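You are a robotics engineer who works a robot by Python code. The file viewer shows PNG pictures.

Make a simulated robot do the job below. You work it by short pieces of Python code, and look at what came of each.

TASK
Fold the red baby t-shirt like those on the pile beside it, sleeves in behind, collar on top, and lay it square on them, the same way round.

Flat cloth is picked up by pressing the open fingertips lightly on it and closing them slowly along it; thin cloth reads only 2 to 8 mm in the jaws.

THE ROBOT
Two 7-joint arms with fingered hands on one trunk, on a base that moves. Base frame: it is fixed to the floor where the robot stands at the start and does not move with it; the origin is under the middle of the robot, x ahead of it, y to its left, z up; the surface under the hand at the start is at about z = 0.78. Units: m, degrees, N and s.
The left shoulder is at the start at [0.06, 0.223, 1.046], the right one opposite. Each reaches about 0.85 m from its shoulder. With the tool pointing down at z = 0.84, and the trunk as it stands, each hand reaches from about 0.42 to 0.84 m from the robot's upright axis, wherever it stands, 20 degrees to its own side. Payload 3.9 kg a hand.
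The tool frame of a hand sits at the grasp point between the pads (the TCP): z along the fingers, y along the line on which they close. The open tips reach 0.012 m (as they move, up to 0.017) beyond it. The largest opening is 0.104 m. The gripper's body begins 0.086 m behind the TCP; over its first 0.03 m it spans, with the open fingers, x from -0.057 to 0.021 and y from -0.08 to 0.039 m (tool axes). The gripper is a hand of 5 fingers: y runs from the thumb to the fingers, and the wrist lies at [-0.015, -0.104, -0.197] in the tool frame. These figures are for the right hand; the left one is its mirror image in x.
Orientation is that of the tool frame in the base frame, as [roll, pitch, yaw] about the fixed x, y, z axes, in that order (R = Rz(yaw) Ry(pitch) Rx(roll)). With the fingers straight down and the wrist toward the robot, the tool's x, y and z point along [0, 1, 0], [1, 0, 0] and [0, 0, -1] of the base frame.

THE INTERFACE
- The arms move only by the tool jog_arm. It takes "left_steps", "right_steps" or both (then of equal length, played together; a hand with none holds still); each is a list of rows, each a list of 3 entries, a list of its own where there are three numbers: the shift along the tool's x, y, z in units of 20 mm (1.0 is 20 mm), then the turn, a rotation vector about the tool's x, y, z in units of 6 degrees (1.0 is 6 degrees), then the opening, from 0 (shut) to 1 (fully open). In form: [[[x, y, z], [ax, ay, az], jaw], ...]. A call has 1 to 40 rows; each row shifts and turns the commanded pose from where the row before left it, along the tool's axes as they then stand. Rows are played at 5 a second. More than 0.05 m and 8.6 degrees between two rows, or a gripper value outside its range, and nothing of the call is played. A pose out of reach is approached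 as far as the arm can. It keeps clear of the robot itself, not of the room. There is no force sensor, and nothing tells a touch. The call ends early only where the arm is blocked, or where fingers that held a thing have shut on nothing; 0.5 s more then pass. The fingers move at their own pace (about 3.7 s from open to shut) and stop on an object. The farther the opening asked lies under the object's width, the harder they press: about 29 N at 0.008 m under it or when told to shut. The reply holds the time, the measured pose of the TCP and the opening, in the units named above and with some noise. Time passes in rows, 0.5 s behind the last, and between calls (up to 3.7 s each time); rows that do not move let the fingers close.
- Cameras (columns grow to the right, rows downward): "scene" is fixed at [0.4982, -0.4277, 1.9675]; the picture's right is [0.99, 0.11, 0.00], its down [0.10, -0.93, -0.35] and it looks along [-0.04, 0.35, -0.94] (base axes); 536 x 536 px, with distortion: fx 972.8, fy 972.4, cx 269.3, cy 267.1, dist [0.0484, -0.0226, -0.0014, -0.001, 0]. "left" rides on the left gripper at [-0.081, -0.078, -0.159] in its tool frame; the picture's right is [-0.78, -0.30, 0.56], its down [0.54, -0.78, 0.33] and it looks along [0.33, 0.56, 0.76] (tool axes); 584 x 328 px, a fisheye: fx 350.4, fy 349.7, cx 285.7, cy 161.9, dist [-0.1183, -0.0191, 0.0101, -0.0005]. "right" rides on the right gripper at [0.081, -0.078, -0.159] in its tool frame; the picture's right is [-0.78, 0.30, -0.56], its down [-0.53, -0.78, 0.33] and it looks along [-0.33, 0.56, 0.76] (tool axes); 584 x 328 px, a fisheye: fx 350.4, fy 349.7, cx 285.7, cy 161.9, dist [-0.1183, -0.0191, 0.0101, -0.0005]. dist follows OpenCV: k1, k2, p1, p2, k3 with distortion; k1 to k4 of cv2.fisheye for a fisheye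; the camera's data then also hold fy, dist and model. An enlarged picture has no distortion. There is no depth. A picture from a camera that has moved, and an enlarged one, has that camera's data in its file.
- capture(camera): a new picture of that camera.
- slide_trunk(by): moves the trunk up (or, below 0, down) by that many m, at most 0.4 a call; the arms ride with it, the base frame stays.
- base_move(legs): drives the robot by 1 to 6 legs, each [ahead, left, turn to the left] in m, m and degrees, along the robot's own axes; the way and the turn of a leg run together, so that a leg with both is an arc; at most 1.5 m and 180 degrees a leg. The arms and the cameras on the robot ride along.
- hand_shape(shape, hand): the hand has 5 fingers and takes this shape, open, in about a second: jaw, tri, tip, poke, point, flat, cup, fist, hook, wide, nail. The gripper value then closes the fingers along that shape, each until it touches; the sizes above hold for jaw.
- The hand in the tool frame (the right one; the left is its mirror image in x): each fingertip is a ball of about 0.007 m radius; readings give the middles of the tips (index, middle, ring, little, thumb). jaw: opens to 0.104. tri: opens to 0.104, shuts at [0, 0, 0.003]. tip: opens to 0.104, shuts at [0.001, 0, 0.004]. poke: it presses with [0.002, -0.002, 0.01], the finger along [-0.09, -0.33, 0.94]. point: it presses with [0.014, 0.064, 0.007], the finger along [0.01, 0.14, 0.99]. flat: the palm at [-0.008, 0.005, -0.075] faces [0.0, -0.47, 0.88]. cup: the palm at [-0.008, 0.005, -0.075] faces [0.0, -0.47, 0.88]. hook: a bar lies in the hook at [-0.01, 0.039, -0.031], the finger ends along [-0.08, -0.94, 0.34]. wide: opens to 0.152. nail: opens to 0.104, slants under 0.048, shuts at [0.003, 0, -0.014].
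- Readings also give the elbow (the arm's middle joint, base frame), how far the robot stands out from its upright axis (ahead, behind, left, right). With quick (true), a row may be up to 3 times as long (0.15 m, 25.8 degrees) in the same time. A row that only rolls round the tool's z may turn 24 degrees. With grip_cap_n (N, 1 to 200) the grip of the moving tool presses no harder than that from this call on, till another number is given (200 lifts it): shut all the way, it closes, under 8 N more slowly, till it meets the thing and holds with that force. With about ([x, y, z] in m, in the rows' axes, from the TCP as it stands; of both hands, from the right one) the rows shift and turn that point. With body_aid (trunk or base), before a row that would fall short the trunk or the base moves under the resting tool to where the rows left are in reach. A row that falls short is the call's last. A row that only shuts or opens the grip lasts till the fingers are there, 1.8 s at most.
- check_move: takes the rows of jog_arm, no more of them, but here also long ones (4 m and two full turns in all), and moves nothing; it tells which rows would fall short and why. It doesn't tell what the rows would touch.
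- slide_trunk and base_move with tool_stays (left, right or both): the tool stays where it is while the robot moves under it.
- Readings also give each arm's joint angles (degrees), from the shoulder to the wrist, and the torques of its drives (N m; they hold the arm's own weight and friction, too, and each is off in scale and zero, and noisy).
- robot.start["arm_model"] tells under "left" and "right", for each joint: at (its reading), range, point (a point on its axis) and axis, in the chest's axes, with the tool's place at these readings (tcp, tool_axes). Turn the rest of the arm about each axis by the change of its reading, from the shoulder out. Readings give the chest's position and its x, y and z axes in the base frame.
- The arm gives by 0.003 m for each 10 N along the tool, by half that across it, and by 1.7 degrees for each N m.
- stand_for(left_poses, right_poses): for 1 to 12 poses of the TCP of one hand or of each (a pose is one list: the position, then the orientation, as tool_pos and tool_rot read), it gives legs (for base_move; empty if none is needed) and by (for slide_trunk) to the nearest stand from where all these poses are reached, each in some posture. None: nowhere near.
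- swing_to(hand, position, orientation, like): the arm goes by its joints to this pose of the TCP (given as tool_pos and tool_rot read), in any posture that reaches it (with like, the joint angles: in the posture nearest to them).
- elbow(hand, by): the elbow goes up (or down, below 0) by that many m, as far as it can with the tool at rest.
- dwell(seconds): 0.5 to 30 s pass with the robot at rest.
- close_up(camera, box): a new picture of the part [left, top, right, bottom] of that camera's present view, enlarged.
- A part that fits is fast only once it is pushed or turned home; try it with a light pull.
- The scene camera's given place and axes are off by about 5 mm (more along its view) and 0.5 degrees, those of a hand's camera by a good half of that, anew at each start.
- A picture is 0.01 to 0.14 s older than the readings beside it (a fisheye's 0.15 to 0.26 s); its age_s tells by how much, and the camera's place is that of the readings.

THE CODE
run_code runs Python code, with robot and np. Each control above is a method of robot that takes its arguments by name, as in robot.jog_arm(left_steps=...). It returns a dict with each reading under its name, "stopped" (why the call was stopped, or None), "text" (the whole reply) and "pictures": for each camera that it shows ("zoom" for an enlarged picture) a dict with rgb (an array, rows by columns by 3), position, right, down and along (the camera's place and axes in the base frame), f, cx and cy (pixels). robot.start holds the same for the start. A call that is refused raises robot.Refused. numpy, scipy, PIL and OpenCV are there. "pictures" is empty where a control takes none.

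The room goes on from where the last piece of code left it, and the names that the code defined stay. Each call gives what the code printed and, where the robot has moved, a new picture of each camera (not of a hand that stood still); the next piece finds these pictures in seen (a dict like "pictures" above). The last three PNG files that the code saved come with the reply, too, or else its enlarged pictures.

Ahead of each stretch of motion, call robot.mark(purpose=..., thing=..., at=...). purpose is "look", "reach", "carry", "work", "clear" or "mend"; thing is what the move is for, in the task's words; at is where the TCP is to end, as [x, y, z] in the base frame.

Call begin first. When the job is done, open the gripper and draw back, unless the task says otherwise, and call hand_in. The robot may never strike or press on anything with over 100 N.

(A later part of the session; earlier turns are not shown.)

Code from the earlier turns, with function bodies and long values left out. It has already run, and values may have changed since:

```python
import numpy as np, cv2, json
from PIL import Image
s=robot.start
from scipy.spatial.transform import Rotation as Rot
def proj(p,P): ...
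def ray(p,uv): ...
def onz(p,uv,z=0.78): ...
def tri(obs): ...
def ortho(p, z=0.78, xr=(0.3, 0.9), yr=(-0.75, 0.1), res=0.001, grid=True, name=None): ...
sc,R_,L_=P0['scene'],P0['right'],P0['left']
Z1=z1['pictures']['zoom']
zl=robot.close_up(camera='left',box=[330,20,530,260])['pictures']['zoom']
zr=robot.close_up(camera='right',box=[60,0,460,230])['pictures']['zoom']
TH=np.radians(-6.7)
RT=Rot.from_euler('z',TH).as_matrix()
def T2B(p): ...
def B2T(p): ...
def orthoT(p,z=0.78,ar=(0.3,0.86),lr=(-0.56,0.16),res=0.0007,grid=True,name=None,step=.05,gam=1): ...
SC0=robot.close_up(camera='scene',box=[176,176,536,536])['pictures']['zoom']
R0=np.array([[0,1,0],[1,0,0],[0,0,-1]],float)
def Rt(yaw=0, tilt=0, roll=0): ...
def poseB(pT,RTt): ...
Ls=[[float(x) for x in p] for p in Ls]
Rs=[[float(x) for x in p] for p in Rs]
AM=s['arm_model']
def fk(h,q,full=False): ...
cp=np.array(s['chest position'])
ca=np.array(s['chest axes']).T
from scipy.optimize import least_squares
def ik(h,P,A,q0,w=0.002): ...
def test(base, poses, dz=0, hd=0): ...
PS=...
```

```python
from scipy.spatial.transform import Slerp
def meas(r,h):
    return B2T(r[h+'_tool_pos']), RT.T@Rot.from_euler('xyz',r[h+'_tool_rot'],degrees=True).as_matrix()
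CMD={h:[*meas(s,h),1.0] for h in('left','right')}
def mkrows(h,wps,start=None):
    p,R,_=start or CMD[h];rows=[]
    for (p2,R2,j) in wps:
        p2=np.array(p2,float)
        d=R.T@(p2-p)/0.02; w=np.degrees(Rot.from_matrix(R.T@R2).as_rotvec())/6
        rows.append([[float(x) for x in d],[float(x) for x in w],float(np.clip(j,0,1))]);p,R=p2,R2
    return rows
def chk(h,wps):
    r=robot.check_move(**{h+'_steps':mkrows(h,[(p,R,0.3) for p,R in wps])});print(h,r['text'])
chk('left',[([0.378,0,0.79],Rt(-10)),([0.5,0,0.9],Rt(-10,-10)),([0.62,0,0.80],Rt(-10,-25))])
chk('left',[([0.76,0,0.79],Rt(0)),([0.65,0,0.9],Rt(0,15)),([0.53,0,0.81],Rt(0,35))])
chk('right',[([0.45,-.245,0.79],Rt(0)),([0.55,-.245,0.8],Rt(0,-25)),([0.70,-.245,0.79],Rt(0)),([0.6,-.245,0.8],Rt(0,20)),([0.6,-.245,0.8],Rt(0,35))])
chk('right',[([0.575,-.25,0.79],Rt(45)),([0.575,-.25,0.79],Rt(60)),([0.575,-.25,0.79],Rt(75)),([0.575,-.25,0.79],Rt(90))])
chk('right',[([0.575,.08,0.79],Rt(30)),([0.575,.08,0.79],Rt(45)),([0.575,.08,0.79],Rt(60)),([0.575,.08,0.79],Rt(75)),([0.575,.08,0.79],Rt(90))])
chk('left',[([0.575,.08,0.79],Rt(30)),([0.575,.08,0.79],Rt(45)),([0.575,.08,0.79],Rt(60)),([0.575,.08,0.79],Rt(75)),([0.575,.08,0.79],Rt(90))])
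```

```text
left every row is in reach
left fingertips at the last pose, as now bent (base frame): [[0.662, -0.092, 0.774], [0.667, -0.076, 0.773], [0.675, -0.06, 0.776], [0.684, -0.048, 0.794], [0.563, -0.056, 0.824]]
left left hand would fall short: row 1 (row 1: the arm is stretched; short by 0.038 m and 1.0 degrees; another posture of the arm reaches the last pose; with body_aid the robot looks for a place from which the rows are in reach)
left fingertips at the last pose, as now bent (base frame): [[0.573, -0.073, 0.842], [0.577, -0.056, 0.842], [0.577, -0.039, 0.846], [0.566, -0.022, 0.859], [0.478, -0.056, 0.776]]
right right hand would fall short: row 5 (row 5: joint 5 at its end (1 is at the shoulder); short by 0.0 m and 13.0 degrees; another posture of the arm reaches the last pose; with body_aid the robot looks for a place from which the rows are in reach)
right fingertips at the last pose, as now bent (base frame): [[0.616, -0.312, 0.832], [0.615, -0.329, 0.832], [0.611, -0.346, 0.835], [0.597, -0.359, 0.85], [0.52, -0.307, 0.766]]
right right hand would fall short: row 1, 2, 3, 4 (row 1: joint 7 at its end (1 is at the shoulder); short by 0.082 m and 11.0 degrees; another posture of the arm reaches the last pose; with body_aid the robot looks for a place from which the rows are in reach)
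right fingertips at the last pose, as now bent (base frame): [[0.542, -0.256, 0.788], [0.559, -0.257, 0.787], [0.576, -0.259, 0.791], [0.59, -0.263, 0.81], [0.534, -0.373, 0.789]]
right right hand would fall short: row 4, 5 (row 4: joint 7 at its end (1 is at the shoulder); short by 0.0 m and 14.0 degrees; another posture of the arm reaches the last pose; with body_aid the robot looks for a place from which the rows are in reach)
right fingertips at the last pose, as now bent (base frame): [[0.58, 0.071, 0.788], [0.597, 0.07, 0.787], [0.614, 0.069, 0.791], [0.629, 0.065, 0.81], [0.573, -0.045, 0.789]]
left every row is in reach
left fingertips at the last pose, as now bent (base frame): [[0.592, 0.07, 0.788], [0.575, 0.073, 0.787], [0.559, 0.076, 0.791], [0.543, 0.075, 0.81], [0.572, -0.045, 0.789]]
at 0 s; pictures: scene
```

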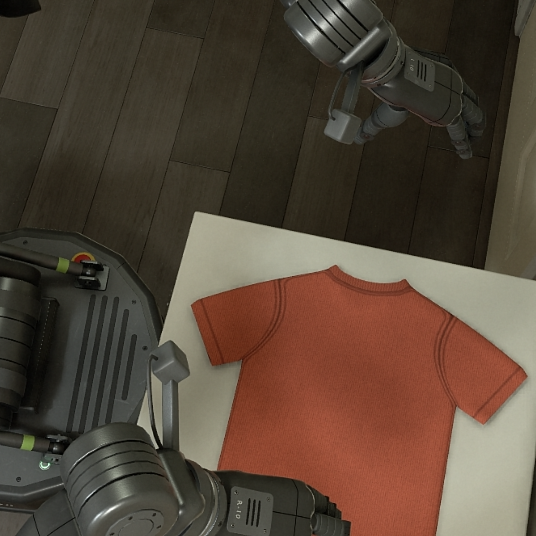

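```python
def show(r):
    for h in('left','right'):
        p,R=meas(r,h)
        print(h,'T',p.round(4),'dcmd',((p-CMD[h][0])*1000).round(1),'drot',np.degrees(Rot.from_matrix(R@CMD[h][1].T).as_rotvec()).round(1),'gap',r[h+'_finger_gap'],'q',r[h+'_joint angles'],'elb',B2T(r[h+'_elbow']).round(2))
        print('   tips',r[h+'_fingertips'],'tq',r[h+'_joint torques'])
    print('t',r['t'],'stopped',r['stopped'],'base',r['robot x, y, heading'],'chest',r['chest position'])
robot.mark(purpose='reach',thing='red baby t-shirt',at=[float(x) for x in T2B([0.60,0.0,1.004])])
r=robot.base_move(legs=[[-0.005,-0.10,-6.7]],tool_stays='right')
print(r['text']);show(r)
```

```text
t: 2.8
left_tool_pos: [0.5973, -0.0696, 1.0037]
left_tool_rot: [-179.8, 0.0, 83.2]
left_finger_gap: 0.1037
left_shape: jaw
left_fingertips: [[-0.0056, 0.0577, 0.0032], [0.0108, 0.059, 0.0035], [0.0285, 0.0601, 0.0001], [0.0435, 0.0569, -0.0186], [0.0007, -0.0586, 0.0012]]
left_joint angles: [102.1, 26.3, -64.0, 90.1, 58.9, -97.6, 54.5]
left_joint torques: [16.58, 0.03, 8.15, 1.02, -0.68, 0.29, -0.13]
left_elbow: [0.389, 0.207, 1.065]
right_tool_pos: [0.4835, -0.3277, 1.0764]
right_tool_rot: [179.9, -0.1, 90.0]
right_finger_gap: 0.1037
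right_shape: jaw
right_fingertips: [[0.0056, 0.058, 0.0041], [-0.0111, 0.0581, 0.0043], [-0.0272, 0.0586, -0.0001], [-0.0434, 0.0572, -0.0191], [-0.0003, -0.0591, 0.0022]]
right_joint angles: [115.2, 42.6, -66.1, 103.5, -101.4, 98.4, -128.8]
right_joint torques: [13.56, -0.61, 6.39, -1.55, -0.7, -0.6, 0.02]
right_elbow: [0.239, -0.564, 1.12]
trunk travel left (down, up): [-0.17, 0.221]
robot x, y, heading: [-0.0104, -0.1011, -6.7]
stands out: [0.68, 0.42, 0.43, 0.51]
chest position: [0.0117, -0.1029, 1.0519]
chest axes: [[0.9776, -0.1156, -0.1758], [0.1174, 0.9931, 0.0002], [0.1746, -0.0208, 0.9844]]
left T [6.0130e-01 6.0000e-04 1.0037e+00] dcmd [ 1.650e+01 -1.697e+02 -1.000e-01] drot [-0.   0.1 -6.8] gap 0.1037 q [102.1, 26.3, -64.0, 90.1, 58.9, -97.6, 54.5] elb [0.36 0.25 1.06]
   tips [[-0.0056, 0.0577, 0.0032], [0.0108, 0.059, 0.0035], [0.0285, 0.0601, 0.0001], [0.0435, 0.0569, -0.0186], [0.0007, -0.0586, 0.0012]] tq [16.58, 0.03, 8.15, 1.02, -0.68, 0.29, -0.13]
right T [ 0.5184 -0.2691  1.0764] dcmd [-0.2 -0.1  0.6] drot [ 0.1 -0.2 -0. ] gap 0.1037 q [115.2, 42.6, -66.1, 103.5, -101.4, 98.4, -128.8] elb [ 0.3  -0.53  1.12]
   tips [[0.0056, 0.058, 0.0041], [-0.0111, 0.0581, 0.0043], [-0.0272, 0.0586, -0.0001], [-0.0434, 0.0572, -0.0191], [-0.0003, -0.0591, 0.0022]] tq [13.56, -0.61, 6.39, -1.55, -0.7, -0.6, 0.02]
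t 2.8 stopped None base [-0.0104, -0.1011, -6.7] chest [0.0117, -0.1029, 1.0519]
at 3 s; pictures: scene, left
```

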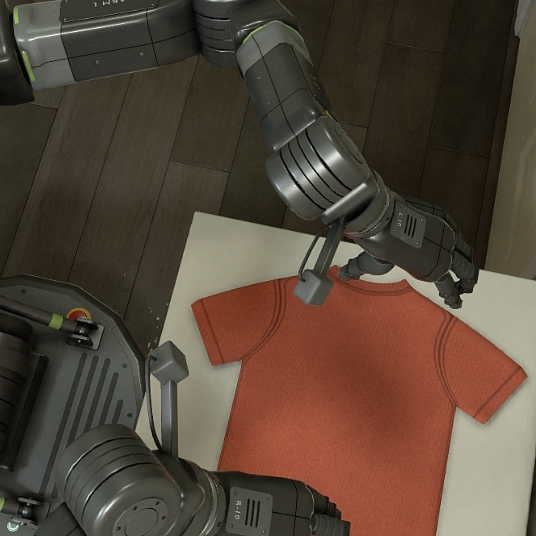

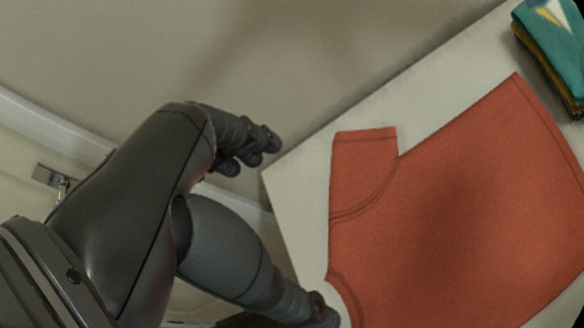

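```python
P1=dict(seen)
CMD['left']=[np.array([0.6013,0.0006,1.0037]),Rt(-0.1),1.0]
chk('left',[([0.375,0,0.79],Rt(-10)),([0.5,0,0.9],Rt(-10,-10)),([0.62,0,0.80],Rt(-10,-25))])
chk('left',[([0.765,0,0.79],Rt(0)),([0.65,0,0.9],Rt(0,15)),([0.53,0,0.81],Rt(0,35))])
chk('right',[([0.445,-.245,0.79],Rt(0)),([0.55,-.245,0.8],Rt(0,-35)),([0.705,-.245,0.79],Rt(0)),([0.6,-.245,0.8],Rt(0,20)),([0.6,-.245,0.8],Rt(0,35))])
chk('right',[([0.575,.08,0.79],Rt(30)),([0.575,.08,0.79],Rt(45)),([0.575,.08,0.79],Rt(60)),([0.575,.08,0.79],Rt(75)),([0.575,.08,0.79],Rt(90))])
chk('left',[([0.575,-.26,0.79],Rt(-90)),([0.575,-.08,0.95],Rt(-90,15)),([0.575,.08,0.81],Rt(-90,35))])
ZL1=robot.close_up(camera='left',box=[460,0,584,124])['pictures']['zoom']
Image.fromarray(ZL1['rgb']).save('z1.png')
ZL1b=robot.close_up(camera='left',box=[240,90,440,290])['pictures']['zoom']
Image.fromarray(ZL1b['rgb']).save('z2.png')
orthoT(P1['left'],z=0.782,name='z3.png')
```

```text
left every row is in reach
left fingertips at the last pose, as now bent (base frame): [[0.662, -0.093, 0.774], [0.667, -0.076, 0.772], [0.674, -0.061, 0.776], [0.684, -0.048, 0.794], [0.562, -0.057, 0.824]]
left every row is in reach
left fingertips at the last pose, as now bent (base frame): [[0.573, -0.073, 0.842], [0.577, -0.057, 0.842], [0.577, -0.039, 0.846], [0.566, -0.023, 0.859], [0.478, -0.056, 0.776]]
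right right hand would fall short: row 5 (row 5: joint 5 at its end (1 is at the shoulder); short by 0.001 m and 10.0 degrees; another posture of the arm reaches the last pose; with body_aid the robot looks for a place from which the rows are in reach)
right fingertips at the last pose, as now bent (base frame): [[0.617, -0.312, 0.833], [0.616, -0.33, 0.833], [0.612, -0.346, 0.836], [0.598, -0.36, 0.85], [0.521, -0.307, 0.766]]
right right hand would fall short: row 1, 2, 3, 4, 5 (row 1: the arm would meet the other arm; short by 0.063 m and 3.0 degrees; another posture of the arm reaches the last pose; with body_aid the robot looks for a place from which the rows are in reach)
right fingertips at the last pose, as now bent (base frame): [[0.581, 0.071, 0.79], [0.598, 0.07, 0.789], [0.615, 0.068, 0.793], [0.63, 0.065, 0.812], [0.573, -0.046, 0.79]]
left every row is in reach
left fingertips at the last pose, as now bent (base frame): [[0.567, -0.036, 0.842], [0.584, -0.039, 0.842], [0.601, -0.039, 0.846], [0.618, -0.028, 0.859], [0.585, 0.06, 0.776]]
at 3 s; pictures: scene, z1.png, z2.png, z3.png
```

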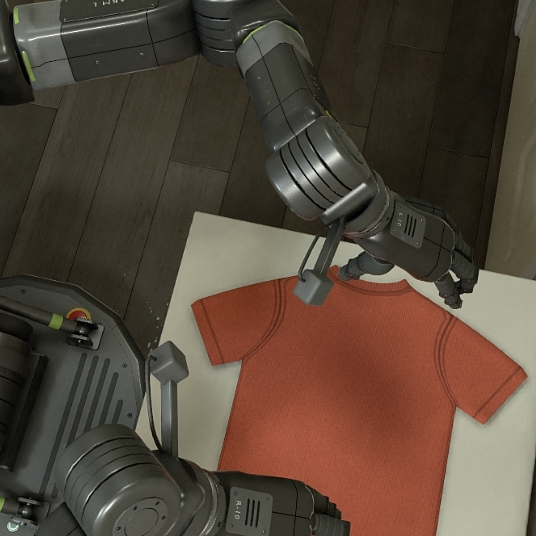

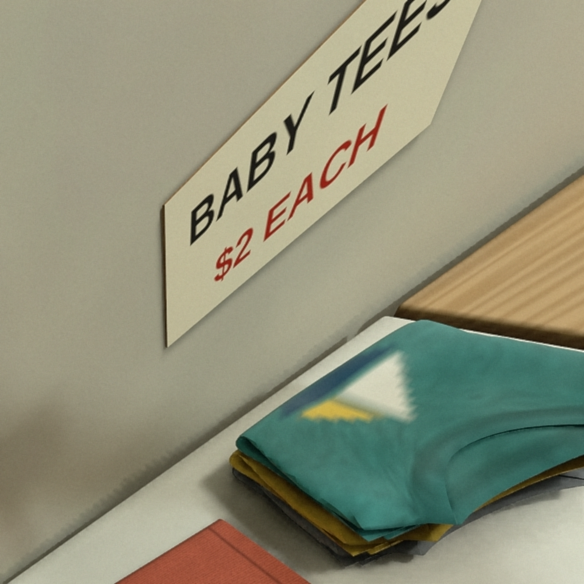

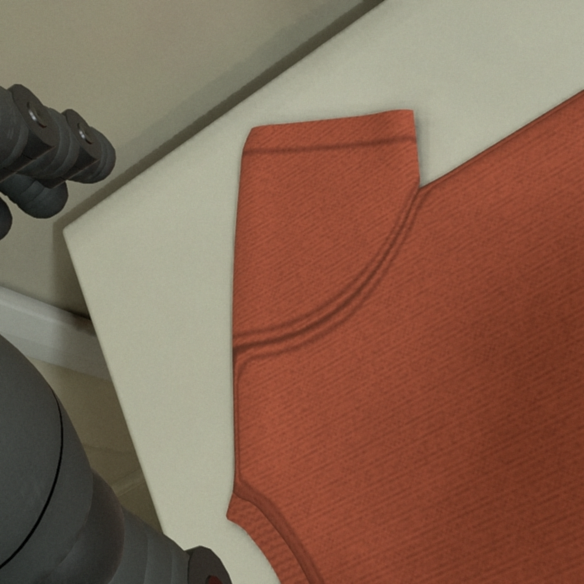

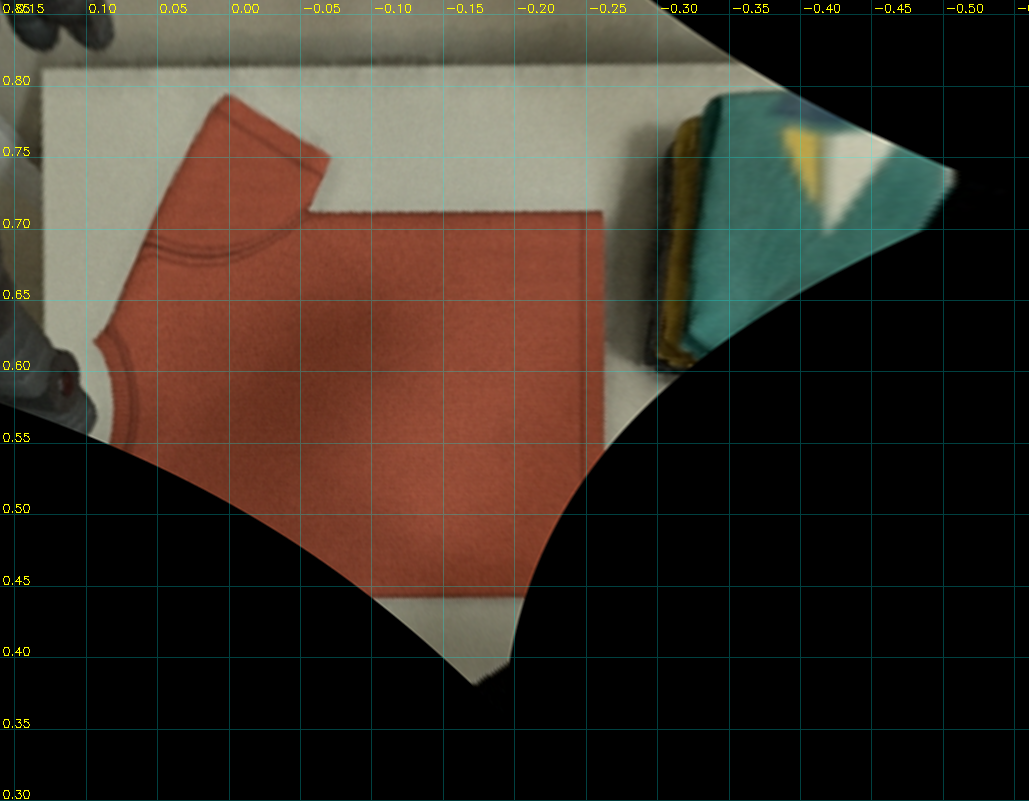

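```python
np.set_printoptions(suppress=True,precision=4)
for n,o in dict(signBL=[(zr,(384,284)),(ZL1,(168,347))],signTL=[(zr,(435,240)),(ZL1,(165,203))],sailtip=[(Z1,(339,266)),(ZL1,(414,418))],sailR=[(Z1,(448,219)),(ZL1,(400,352))],collarL=[(Z1,(172,366)),(ZL1,(459,527))],tabFR=[(Z1,(532,226)),(ZL1,(388,316))],hem=[(Z1,(156,101)),(ZL1,(219,520))],tabFL=[(zl,(87,239)),(ZL1b,(64,232))],pit=[(zl,(423,194)),(ZL1b,(420,188))],col=[(zl,(239,431)),(ZL1b,(227,516))]).items():
    X,e=tri(o);print(n,B2T(X),e)
from scipy.interpolate import CubicSpline, PchipInterpolator
def path(keys,n,ease=True,start=None):
    # keys: list of (p,R,jaw) incl. start; smooth curve through them, n rows
    P=np.array([k[0] for k in keys],float);J=np.array([k[2] for k in keys],float)
    RR=Rot.from_matrix([k[1] for k in keys])
    d=np.linalg.norm(np.diff(P,axis=0),axis=1)+0.12*np.array([(RR[i].inv()*RR[i+1]).magnitude() for i in range(len(keys)-1)])+1e-4
    u=np.r_[0,np.cumsum(d)]/d.sum()
    t=np.arange(1,n+1)/n
    if ease: t=0.5*t+0.5*(1-np.cos(np.pi*t))/2
    t=np.clip(t,0,u[-1])
    f=PchipInterpolator(u,P);sl=Slerp(u,RR)
    return [(f(x),sl(x).as_matrix(),float(np.interp(x,u,J))) for x in t]
def cur(h): return tuple(CMD[h])
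def play(left=None,right=None,check=True,**kw):
    W={h:w for h,w in(('left',left),('right',right)) if w}
    n=max(len(w) for w in W.values())
    for h in W: W[h]=list(W[h])+[W[h][-1]]*(n-len(W[h]))
    a={h+'_steps':mkrows(h,W[h]) for h in W}
    if check:
        t=robot.check_move(**a)['text']
        if 'every row is in reach' not in t: print('CHECK:',t);return None
    r=robot.jog_arm(**a,**kw)
    for h in W: CMD[h]=[np.array(W[h][-1][0],float),W[h][-1][1],W[h][-1][2]]
    show(r)
    if r['stopped']: print(r['text'])
    return r
def mark(purpose,thing,pT): robot.mark(purpose=purpose,thing=thing,at=[round(float(x),4) for x in T2B(pT)])
G=0.104
```

```text
signBL [ 0.8374 -0.2899  0.9174] [array([-0. ,  0.1]), array([-0. , -0.1])]
signTL [ 0.8333 -0.2872  1.0201] [array([ 0.5, -0.6]), array([0.6, 1.1])]
sailtip [ 0.6719 -0.3763  0.8297] [array([ 3.7, -2.8]), array([0.7, 2.7])]
sailR [ 0.7329 -0.4195  0.833 ] [array([ 0.8, -0.6]), array([0.1, 0.6])]
collarL [ 0.5854 -0.33    0.8176] [array([ 2.2, -1.4]), array([0.3, 1.5])]
tabFR [ 0.8174 -0.5119  0.774 ] [array([ 1.1, -0.9]), array([0.2, 0.8])]
hem [ 0.7139 -0.2632  0.7729] [array([ 1.7, -1.1]), array([0.3, 0.9])]
tabFL [0.8093 0.1298 0.7811] [array([0.6, 0.8]), array([-0.8, -1.1])]
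pit [ 0.7112 -0.0557  0.7835] [array([0.5, 0.6]), array([-0.6, -0.9])]
col [0.6209 0.0947 0.781 ] [array([0.4, 0.5]), array([-0.4, -0.7])]
at 3 s; pictures: none, as the robot has not moved
```

```python
j0=0.024/G
wl=path([cur('left'),([0.42,-0.002,0.89],Rt(-8),0.4),([0.377,-0.002,0.83],Rt(-10),j0)],15)
wr=path([cur('right'),([0.462,-0.248,0.90],Rt(0),0.4),([0.452,-0.243,0.83],Rt(0),j0)],15)
wl=[(p,R,j0) for p,R,j in wl];wr=[(p,R,j0) for p,R,j in wr]
mark('reach','near sleeve and near hem corner of the red t-shirt',[0.377,-0.002,0.83])
r=play(wl,wr)
```

```text
left T [ 0.3765 -0.0029  0.8309] dcmd [-0.5 -0.9  0.9] drot [-0.1  0.2  0.2] gap 0.0262 q [79.4, 41.2, -73.5, 144.0, 45.2, -100.9, 81.6] elb [0.31 0.32 0.96]
   tips [[-0.0057, 0.0185, 0.0041], [0.0106, 0.0192, 0.0028], [0.0267, 0.0194, -0.0004], [0.0432, 0.0222, -0.0115], [-0.0001, -0.0204, 0.0027]] tq [10.89, 0.82, 6.93, 1.39, -0.82, -0.08, -0.12]
right T [ 0.4525 -0.2427  0.8321] dcmd [0.5 0.3 2.1] drot [ 0.3 -0.2 -0. ] gap 0.0239 q [89.5, 48.3, -81.7, 132.1, -131.9, 89.5, -98.4] elb [ 0.29 -0.55  1.01]
   tips [[0.0057, 0.0189, 0.0043], [-0.0112, 0.0186, 0.004], [-0.027, 0.0201, 0.0], [-0.0429, 0.022, -0.0116], [0.0001, -0.0196, 0.0035]] tq [12.3, 1.38, 6.28, 0.59, -0.78, -0.16, 0.0]
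t 7.0 stopped None base [-0.0103, -0.101, -6.7] chest [0.011, -0.1027, 1.0517]
at 7 s; pictures: scene, right, left
```

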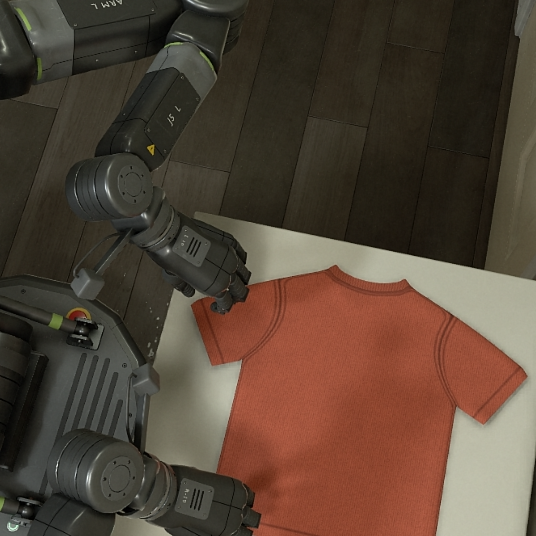

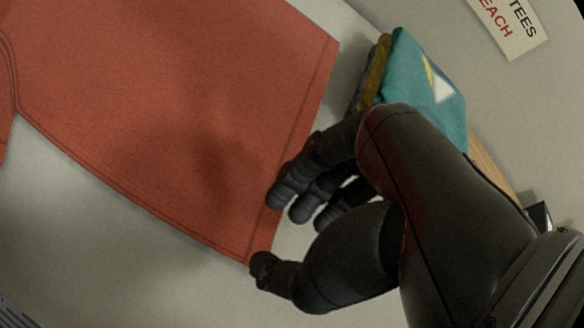

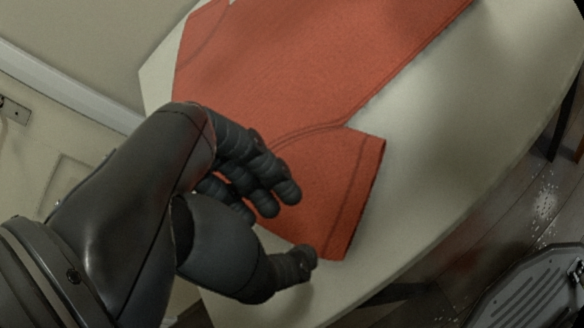

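```python
P2=dict(seen)
def zoom(c,box,name=None,gam=1):
    z=robot.close_up(camera=c,box=box)['pictures']['zoom']
    if name: Image.fromarray((255*(z['rgb']/255.)**gam).astype(np.uint8)).save(name)
    return z
ZL2=zoom('left',[240,110,420,290],'z1.png',.8);ZR2=zoom('right',[190,150,350,310],'z2.png',.8)
a=orthoT(P2['left'],z=0.782,ar=(0.3,0.5),lr=(-0.12,0.08),res=0.0004,step=.02);b=orthoT(P2['right'],z=0.782,ar=(0.38,0.58),lr=(-0.32,-0.12),res=0.0004,step=.02)
Image.fromarray(np.hstack([a[:500,:500],b[:500,:500]])).save('z3.png')
```

```text
at 7 s; pictures: z1.png, z2.png, z3.png
```

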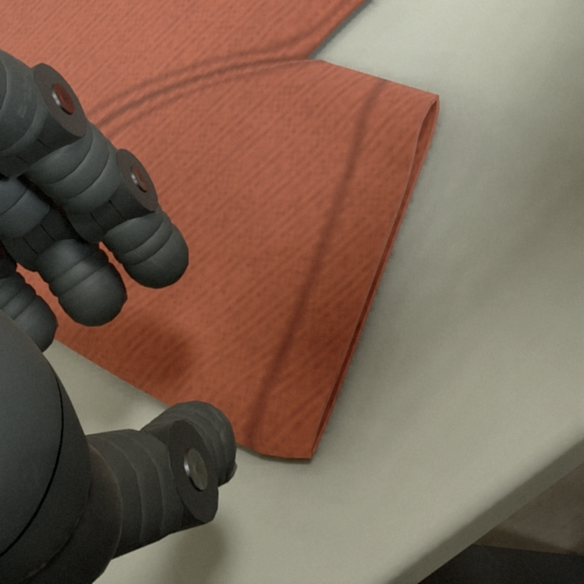

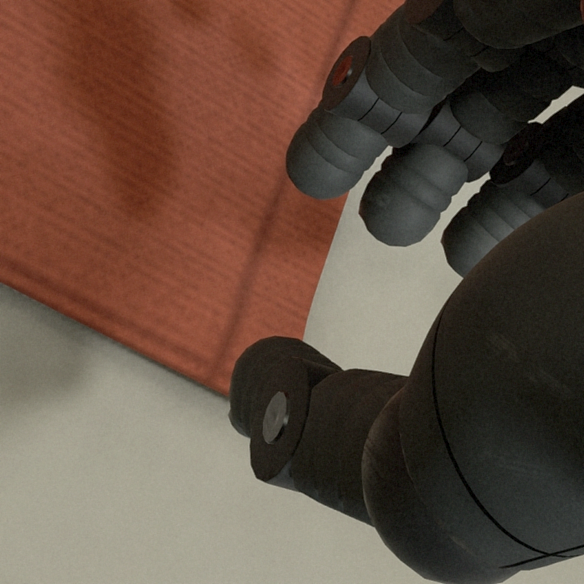

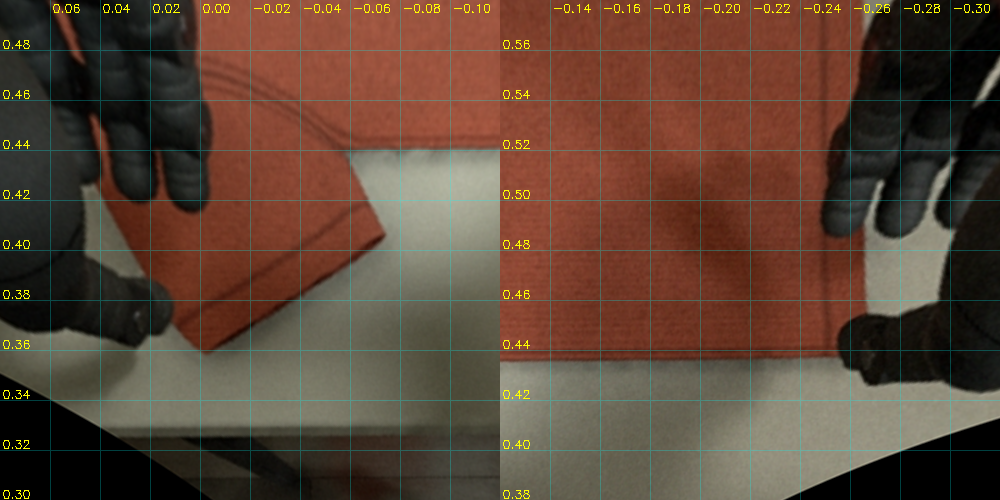

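```python
CMD['right'][0]=CMD['right'][0]+[0.0002,0.0002,0.0015];CMD['left'][0]=CMD['left'][0]+[-0.0003,-0.0005,0.0006]
wl=path([cur('left'),([0.381,-0.003,0.803],Rt(-10,2),j0),([0.381,-0.003,0.7905],Rt(-10,2),j0)],6)
wr=path([cur('right'),([0.457,-0.243,0.803],Rt(0,2),j0),([0.457,-0.243,0.7905],Rt(0,2),j0)],6)
mark('reach','near sleeve and near hem corner of the red t-shirt',[0.381,-0.003,0.7905])
r=play(wl,wr)
ZL3=zoom('left',[220,150,360,290],'z1.png',.8);ZR3=zoom('right',[210,160,350,300],'z2.png',.8)
```

```text
left T [ 0.3796 -0.0024  0.7926] dcmd [-1.4  0.6  2.1] drot [-0.2  0.   0.1] gap 0.0246 q [73.6, 42.8, -78.9, 143.4, 33.3, -96.4, 81.1] elb [0.29 0.33 0.94]
   tips [[-0.0059, 0.0186, 0.0035], [0.0106, 0.0192, 0.0028], [0.0271, 0.0165, -0.0002], [0.044, 0.0177, -0.0124], [-0.0002, -0.0195, 0.0021]] tq [9.58, 1.94, 5.74, 1.87, -0.52, -0.06, -0.19]
right T [ 0.4572 -0.2423  0.793 ] dcmd [0.2 0.7 2.5] drot [ 0.4 -0.1 -0. ] gap 0.0241 q [84.4, 48.4, -85.5, 131.1, -141.3, 85.8, -96.8] elb [ 0.28 -0.56  0.98]
   tips [[0.0057, 0.0189, 0.0043], [-0.0112, 0.0186, 0.004], [-0.027, 0.0201, 0.0], [-0.0429, 0.022, -0.0116], [0.0001, -0.0196, 0.0035]] tq [9.88, 0.78, 4.56, 0.51, -0.25, -0.21, -0.03]
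t 8.6 stopped None base [-0.0104, -0.101, -6.7] chest [0.0099, -0.1025, 1.0518]
at 9 s; pictures: scene, right, left, z1.png, z2.png
```

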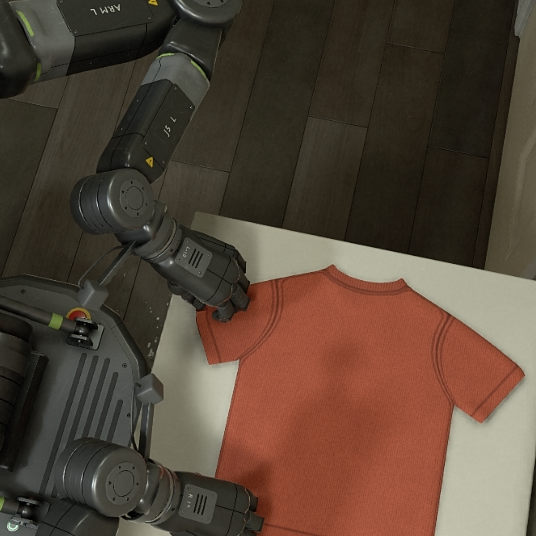

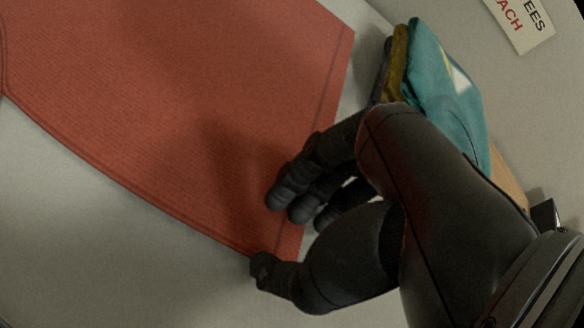

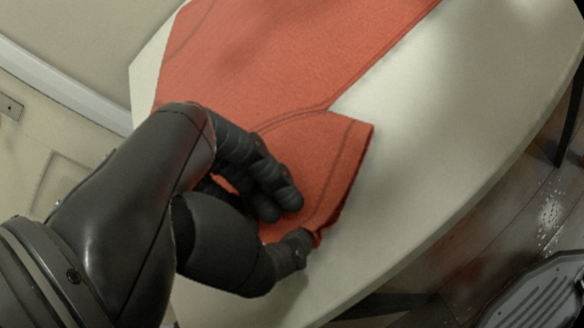

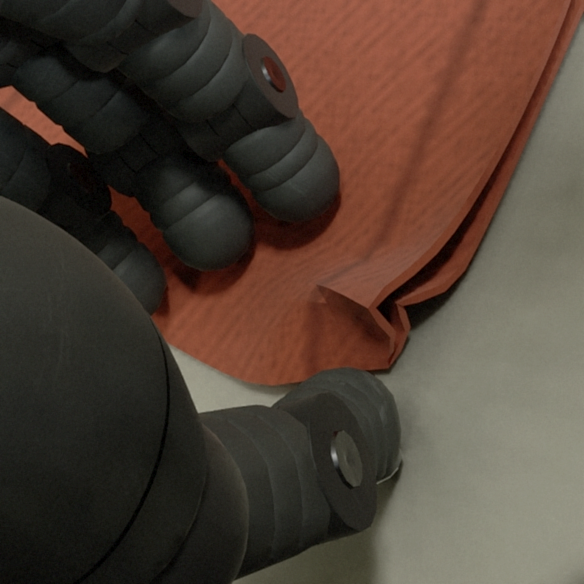

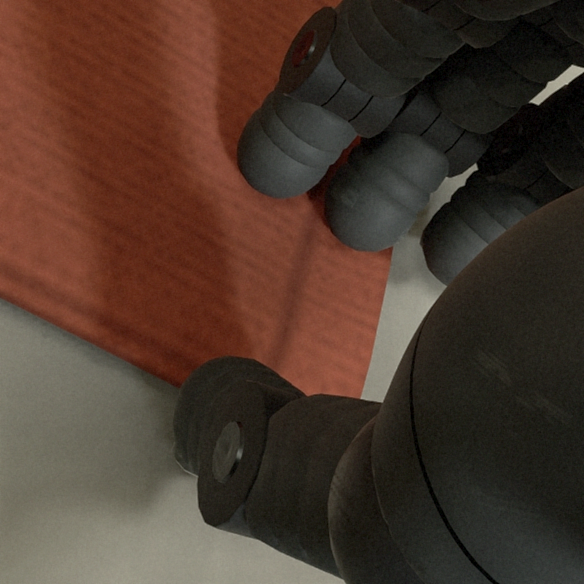

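```python
def closing(h,dirT,g0,step=0.004,keep=0.45,dz=0):
    p,R,_=cur(h);w=[];gs=list(np.arange(g0-step,0.001,-step))+[0.0]
    for g in gs:
        f=(g0-max(g,0.003))
        w.append((p+np.array(dirT)*f*keep+[0,0,dz*f/g0],R,g/G))
    return w+[w[-1]]
yl=CMD['left'][1][:,1].copy();yl[2]=0
wl=closing('left',yl,0.024,dz=0.0005);wr=closing('right',[1,0,0],0.024,dz=0.0005)
mark('reach','near sleeve and near hem corner of the red t-shirt',wl[-1][0])
r=play(wl,wr)
ZL3=zoom('left',[220,150,360,290],'z1.png',.8);ZR3=zoom('right',[210,160,350,300],'z2.png',.8)
```

```text
left T [ 0.3896 -0.0038  0.7929] dcmd [-0.7  0.9  2. ] drot [-0.2 -0.1  0.2] gap 0.0 q [73.9, 42.5, -78.4, 141.6, 33.7, -95.5, 80.1] elb [0.29 0.33 0.94]
   tips [[-0.0084, 0.0029, 0.0038], [0.0075, 0.0008, 0.0046], [0.0278, -0.0013, -0.0005], [0.0429, 0.0024, -0.0119], [0.0008, 0.0027, 0.0027]] tq [9.4, 1.75, 6.14, 2.38, -0.46, -0.04, -0.15]
right T [ 0.4668 -0.2429  0.7932] dcmd [0.4 0.1 2.3] drot [ 0.3 -0.2 -0. ] gap 0.0014 q [84.6, 48.1, -85.3, 129.4, -141.0, 84.9, -97.8] elb [ 0.29 -0.55  0.98]
   tips [[0.0083, 0.0087, 0.004], [-0.0103, 0.0075, 0.0041], [-0.0271, 0.0035, -0.0002], [-0.0419, 0.0059, -0.0128], [-0.0003, -0.001, 0.0]] tq [10.55, 1.21, 4.85, 0.91, -0.28, -0.33, 0.03]
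t 12.3 stopped None base [-0.0103, -0.101, -6.7] chest [0.0103, -0.1026, 1.0516]
at 13 s; pictures: scene, right, left, z1.png, z2.png
```

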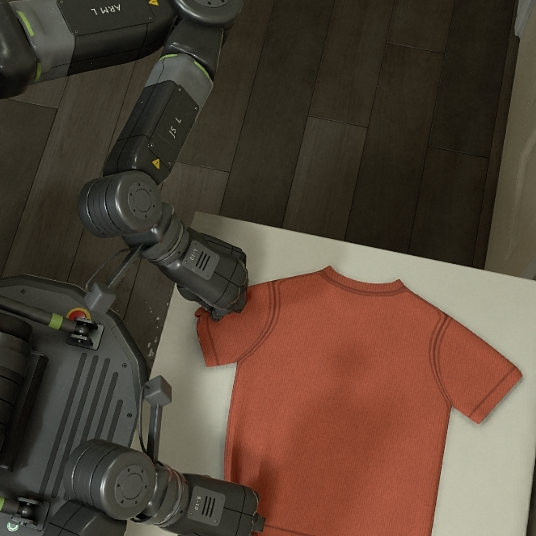

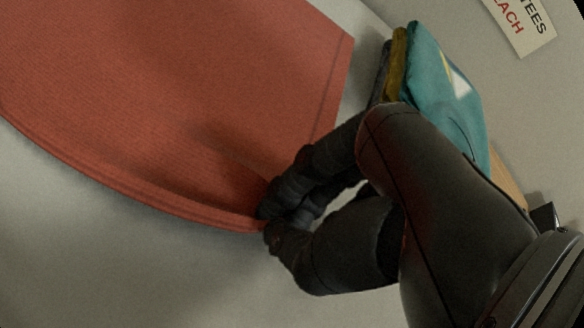

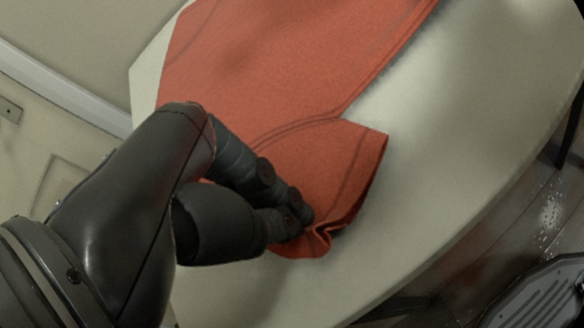

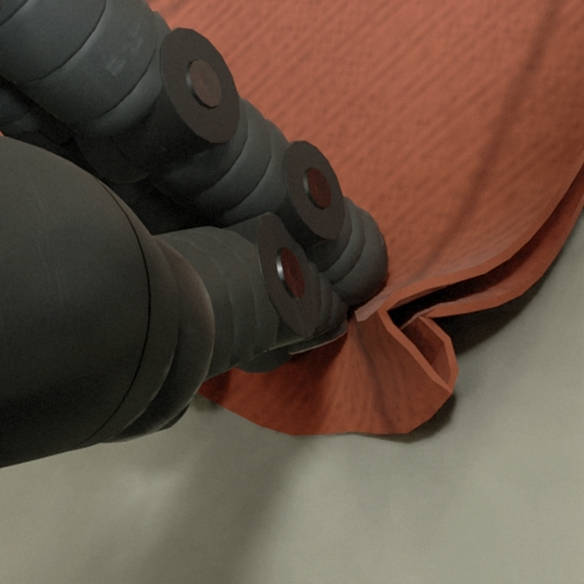

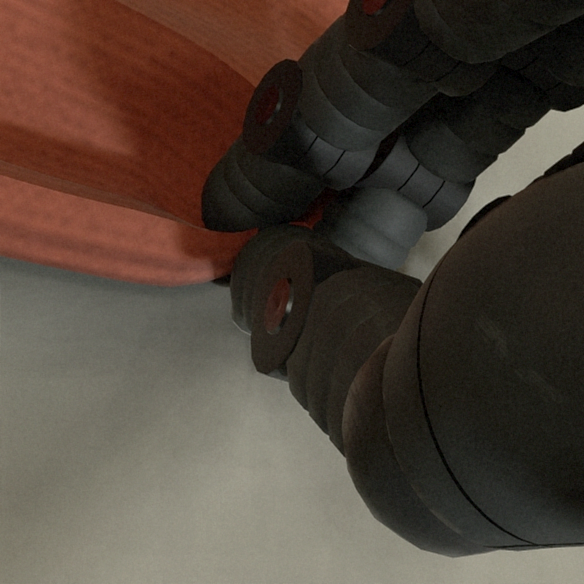

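```python
a=zoom('scene',[180,270,280,370],'z1.png',.8);b=zoom('scene',[196,436,296,536],'z2.png',.8);c=zoom('left',[260,195,340,275],'z3.png',.6)
```

```text
at 13 s; pictures: z1.png, z2.png, z3.png
```

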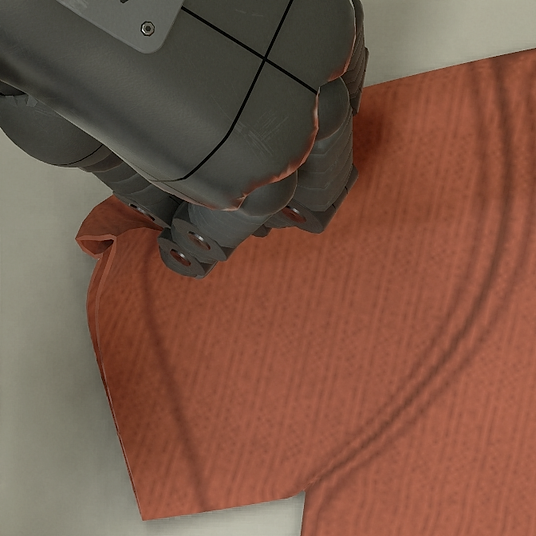

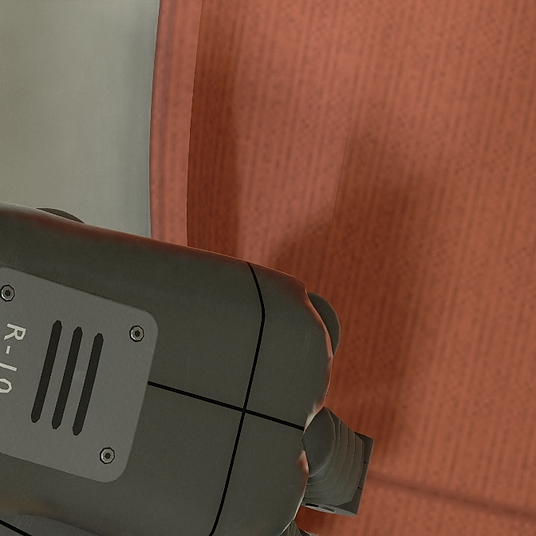

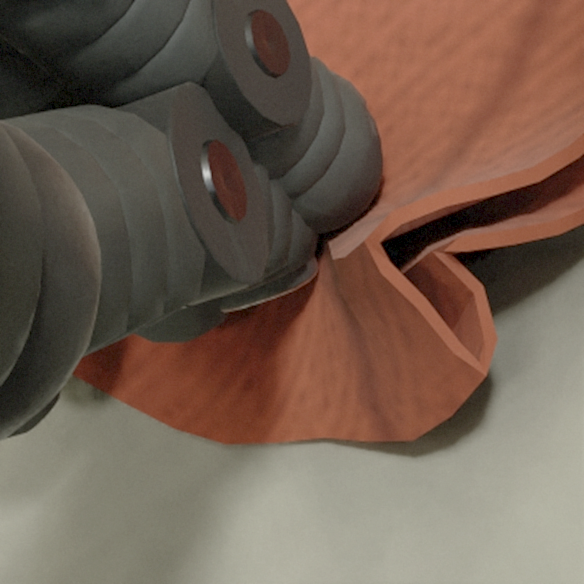

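```python
wl=path([cur('left'),(CMD['left'][0]+[0.002,0,0.018],Rt(-10,2),0)],3)
wr=path([cur('right'),(CMD['right'][0]+[0.002,0,0.018],Rt(0,2),0)],3)
mark('work','fold the near side of the red t-shirt in',wl[-1][0])
r=play(wl,wr)
ZL3=zoom('left',[220,150,360,290],'z1.png',.8);ZR3=zoom('right',[210,160,350,300],'z2.png',.8)
```

```text
left T [ 0.3914 -0.0042  0.8097] dcmd [-0.9  0.5  0.8] drot [-0.2  0.   0.1] gap 0.0 q [76.7, 42.2, -77.0, 142.0, 37.6, -96.7, 80.3] elb [0.3  0.33 0.95]
   tips [[-0.0072, 0.0048, 0.0047], [0.0102, 0.0013, 0.0025], [0.0276, 0.0013, 0.0002], [0.0426, 0.0038, -0.012], [-0.0001, 0.0001, 0.0018]] tq [10.38, 1.66, 7.07, 1.8, -0.83, -0.09, -0.11]
right T [ 0.4681 -0.2428  0.8097] dcmd [-0.3  0.2  0.8] drot [ 0.3 -0.  -0. ] gap 0.0007 q [87.6, 48.1, -85.0, 129.7, -137.6, 85.6, -98.1] elb [ 0.29 -0.55  1.  ]
   tips [[0.008, 0.0089, 0.0045], [-0.0103, 0.0075, 0.0041], [-0.0272, 0.0029, 0.0003], [-0.0427, 0.0037, -0.0121], [-0.0001, 0.0, 0.0007]] tq [12.79, 0.6, 6.57, 0.86, -0.81, -0.11, 0.02]
t 13.8 stopped None base [-0.0104, -0.101, -6.7] chest [0.0108, -0.1027, 1.0518]
at 14 s; pictures: scene, right, left, z1.png, z2.png
```

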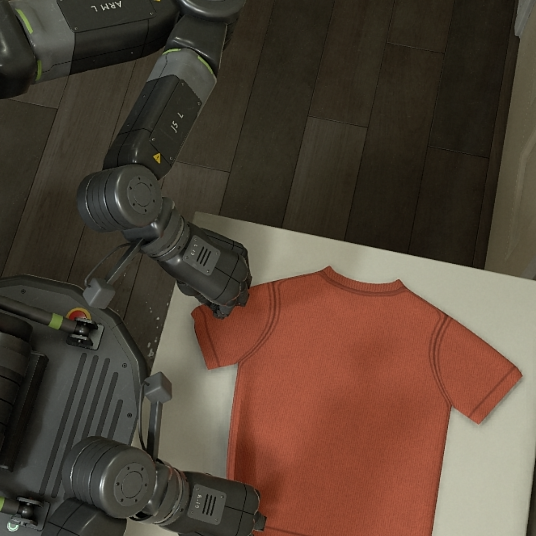

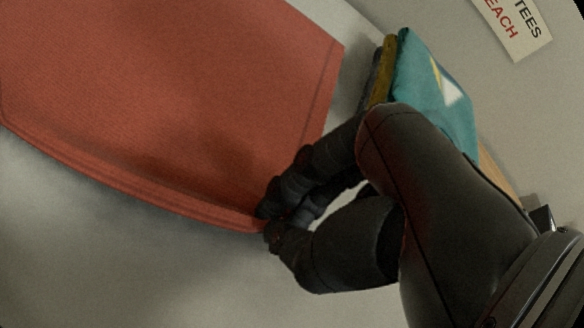

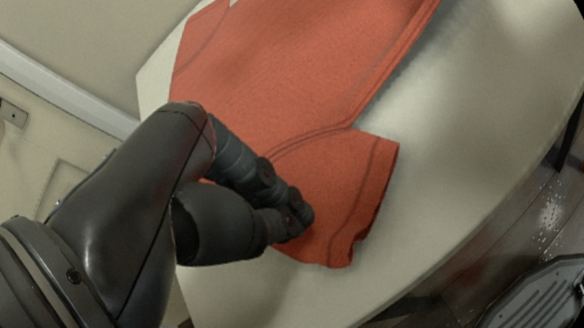

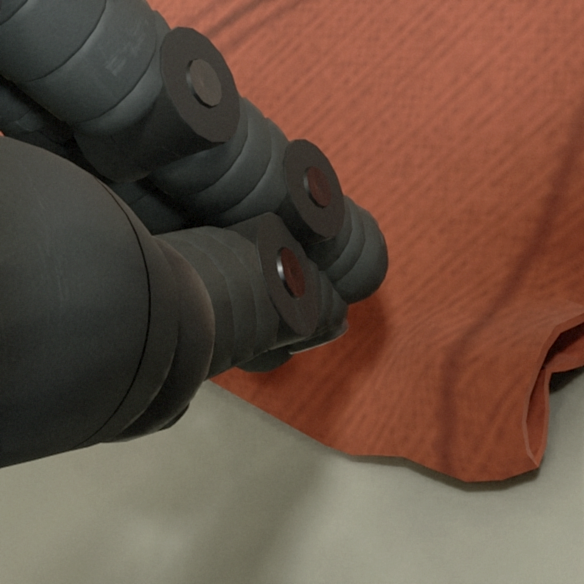

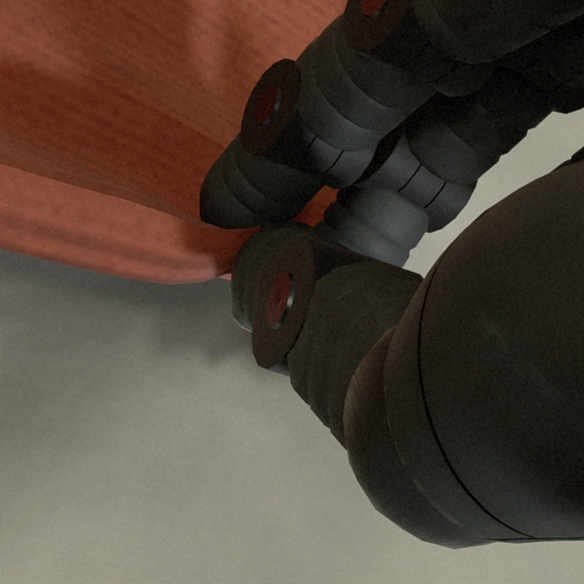

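```python
P3=dict(seen)
a=orthoT(zoom('left',[220,100,440,320]),z=0.783,ar=(0.32,0.48),lr=(-0.1,0.06),res=0.0003,step=.02,name='z1.png')
SC3=zoom('scene',[176,176,536,536]);orthoT(SC3,z=0.782,name='z2.png',lr=(-0.3,0.16))
```

```text
at 14 s; pictures: z1.png, z2.png
```

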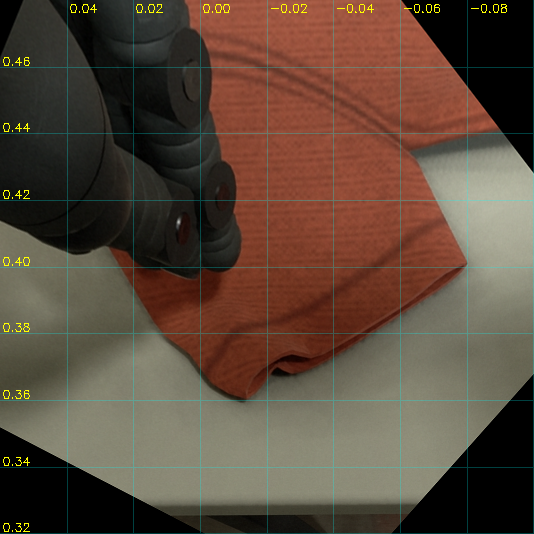

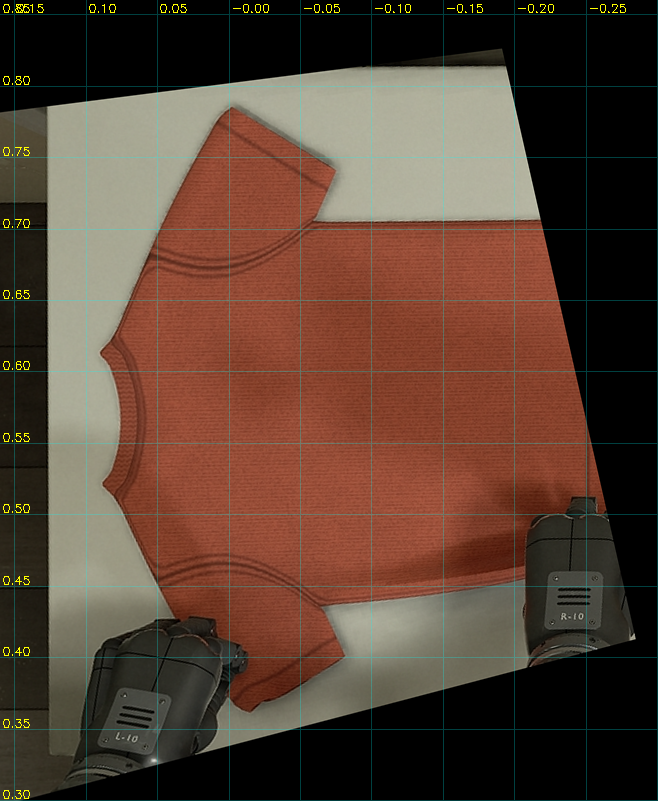

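```python
g0=0.028;j0=g0/G
p0=CMD['left'][0]
wl=[(p0+[0,-0.001,0.0],Rt(-10,2.5),j0),(p0+[0.001,-0.002,0],Rt(-10,3),j0),(np.array([0.394,-0.008,0.807]),Rt(-10,3.5),j0),(np.array([0.394,-0.009,0.804]),Rt(-10,3.5),j0),(np.array([0.394,-0.009,0.800]),Rt(-10,3.5),j0),(np.array([0.394,-0.009,0.796]),Rt(-10,3.5),j0),(np.array([0.394,-0.009,0.7925]),Rt(-10,3.5),j0),(np.array([0.394,-0.009,0.790]),Rt(-10,3.5),j0)]
def closing(h,yaw,t0,t1,g0,start,keep=0.45,step=0.004,sgn=1,dz=0):
    p=np.array(start,float);w=[];gs=list(np.arange(g0-step,0.001,-step))+[0.0]
    d=np.array([np.cos(np.radians(yaw)),np.sin(np.radians(yaw)),0])*sgn
    for g in gs:
        f=(g0-max(g,0.003))
        w.append((p+d*f*keep+[0,0,dz*f/g0],Rt(yaw,t0+(t1-t0)*(g0-g)/g0),g/G))
    return w
wl+=closing('left',-10,3.5,7,g0,wl[-1][0],keep=0.5)
mark('mend','near sleeve of the red t-shirt',wl[-1][0])
r=play(wl,None)
ZL3=zoom('left',[220,150,360,290],'z1.png',.8)
```

```text
left T [ 0.4055 -0.0111  0.7934] dcmd [-0.8  0.1  3.4] drot [-0.  -0.   0.2] gap 0.0 q [73.4, 41.7, -80.5, 140.8, 26.8, -94.1, 80.5] elb [0.29 0.33 0.93]
   tips [[-0.0057, 0.0061, 0.0048], [0.0104, 0.0028, 0.0042], [0.0281, 0.0015, 0.0008], [0.0435, 0.0033, -0.0114], [0.0001, -0.0044, 0.0035]] tq [8.53, 1.41, 4.88, 1.68, 0.08, -0.49, -0.2]
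right T [ 0.468  -0.243   0.8097] dcmd [-0.4  0.   0.8] drot [ 0.3 -0.  -0. ] gap 0.0007 q [87.5, 48.1, -85.0, 129.6, -137.7, 85.6, -98.1] elb [ 0.29 -0.55  1.  ]
   tips [[0.008, 0.0089, 0.0045], [-0.0103, 0.0075, 0.0041], [-0.0272, 0.0029, 0.0003], [-0.0427, 0.0037, -0.0121], [-0.0001, 0.0, 0.0007]] tq [11.84, 0.66, 6.47, 0.6, -0.88, -0.25, 0.03]
t 17.4 stopped None base [-0.0103, -0.101, -6.7] chest [0.0102, -0.1028, 1.0519]
at 18 s; pictures: scene, left, z1.png
```

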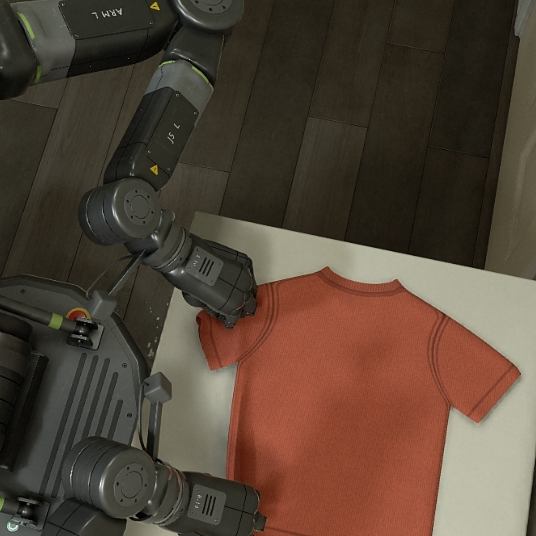

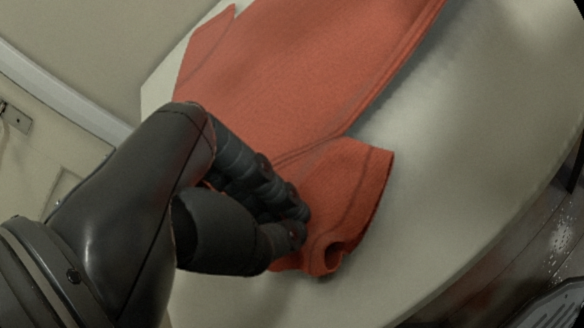

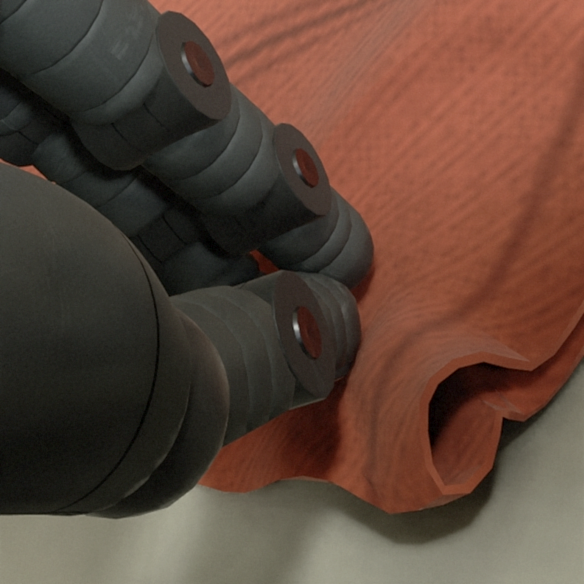

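```python
a=zoom('scene',[185,275,275,365],'z1.png',.8);c=zoom('left',[255,185,355,285],'z2.png',.6)
orthoT(zoom('left',[220,100,440,320]),z=0.783,ar=(0.32,0.48),lr=(-0.1,0.06),res=0.0003,step=.02,name='z3.png')
rr=robot.capture(camera='left');print(rr['text'])
```

```text
taken
at 18 s; pictures: z1.png, z2.png, z3.png
```

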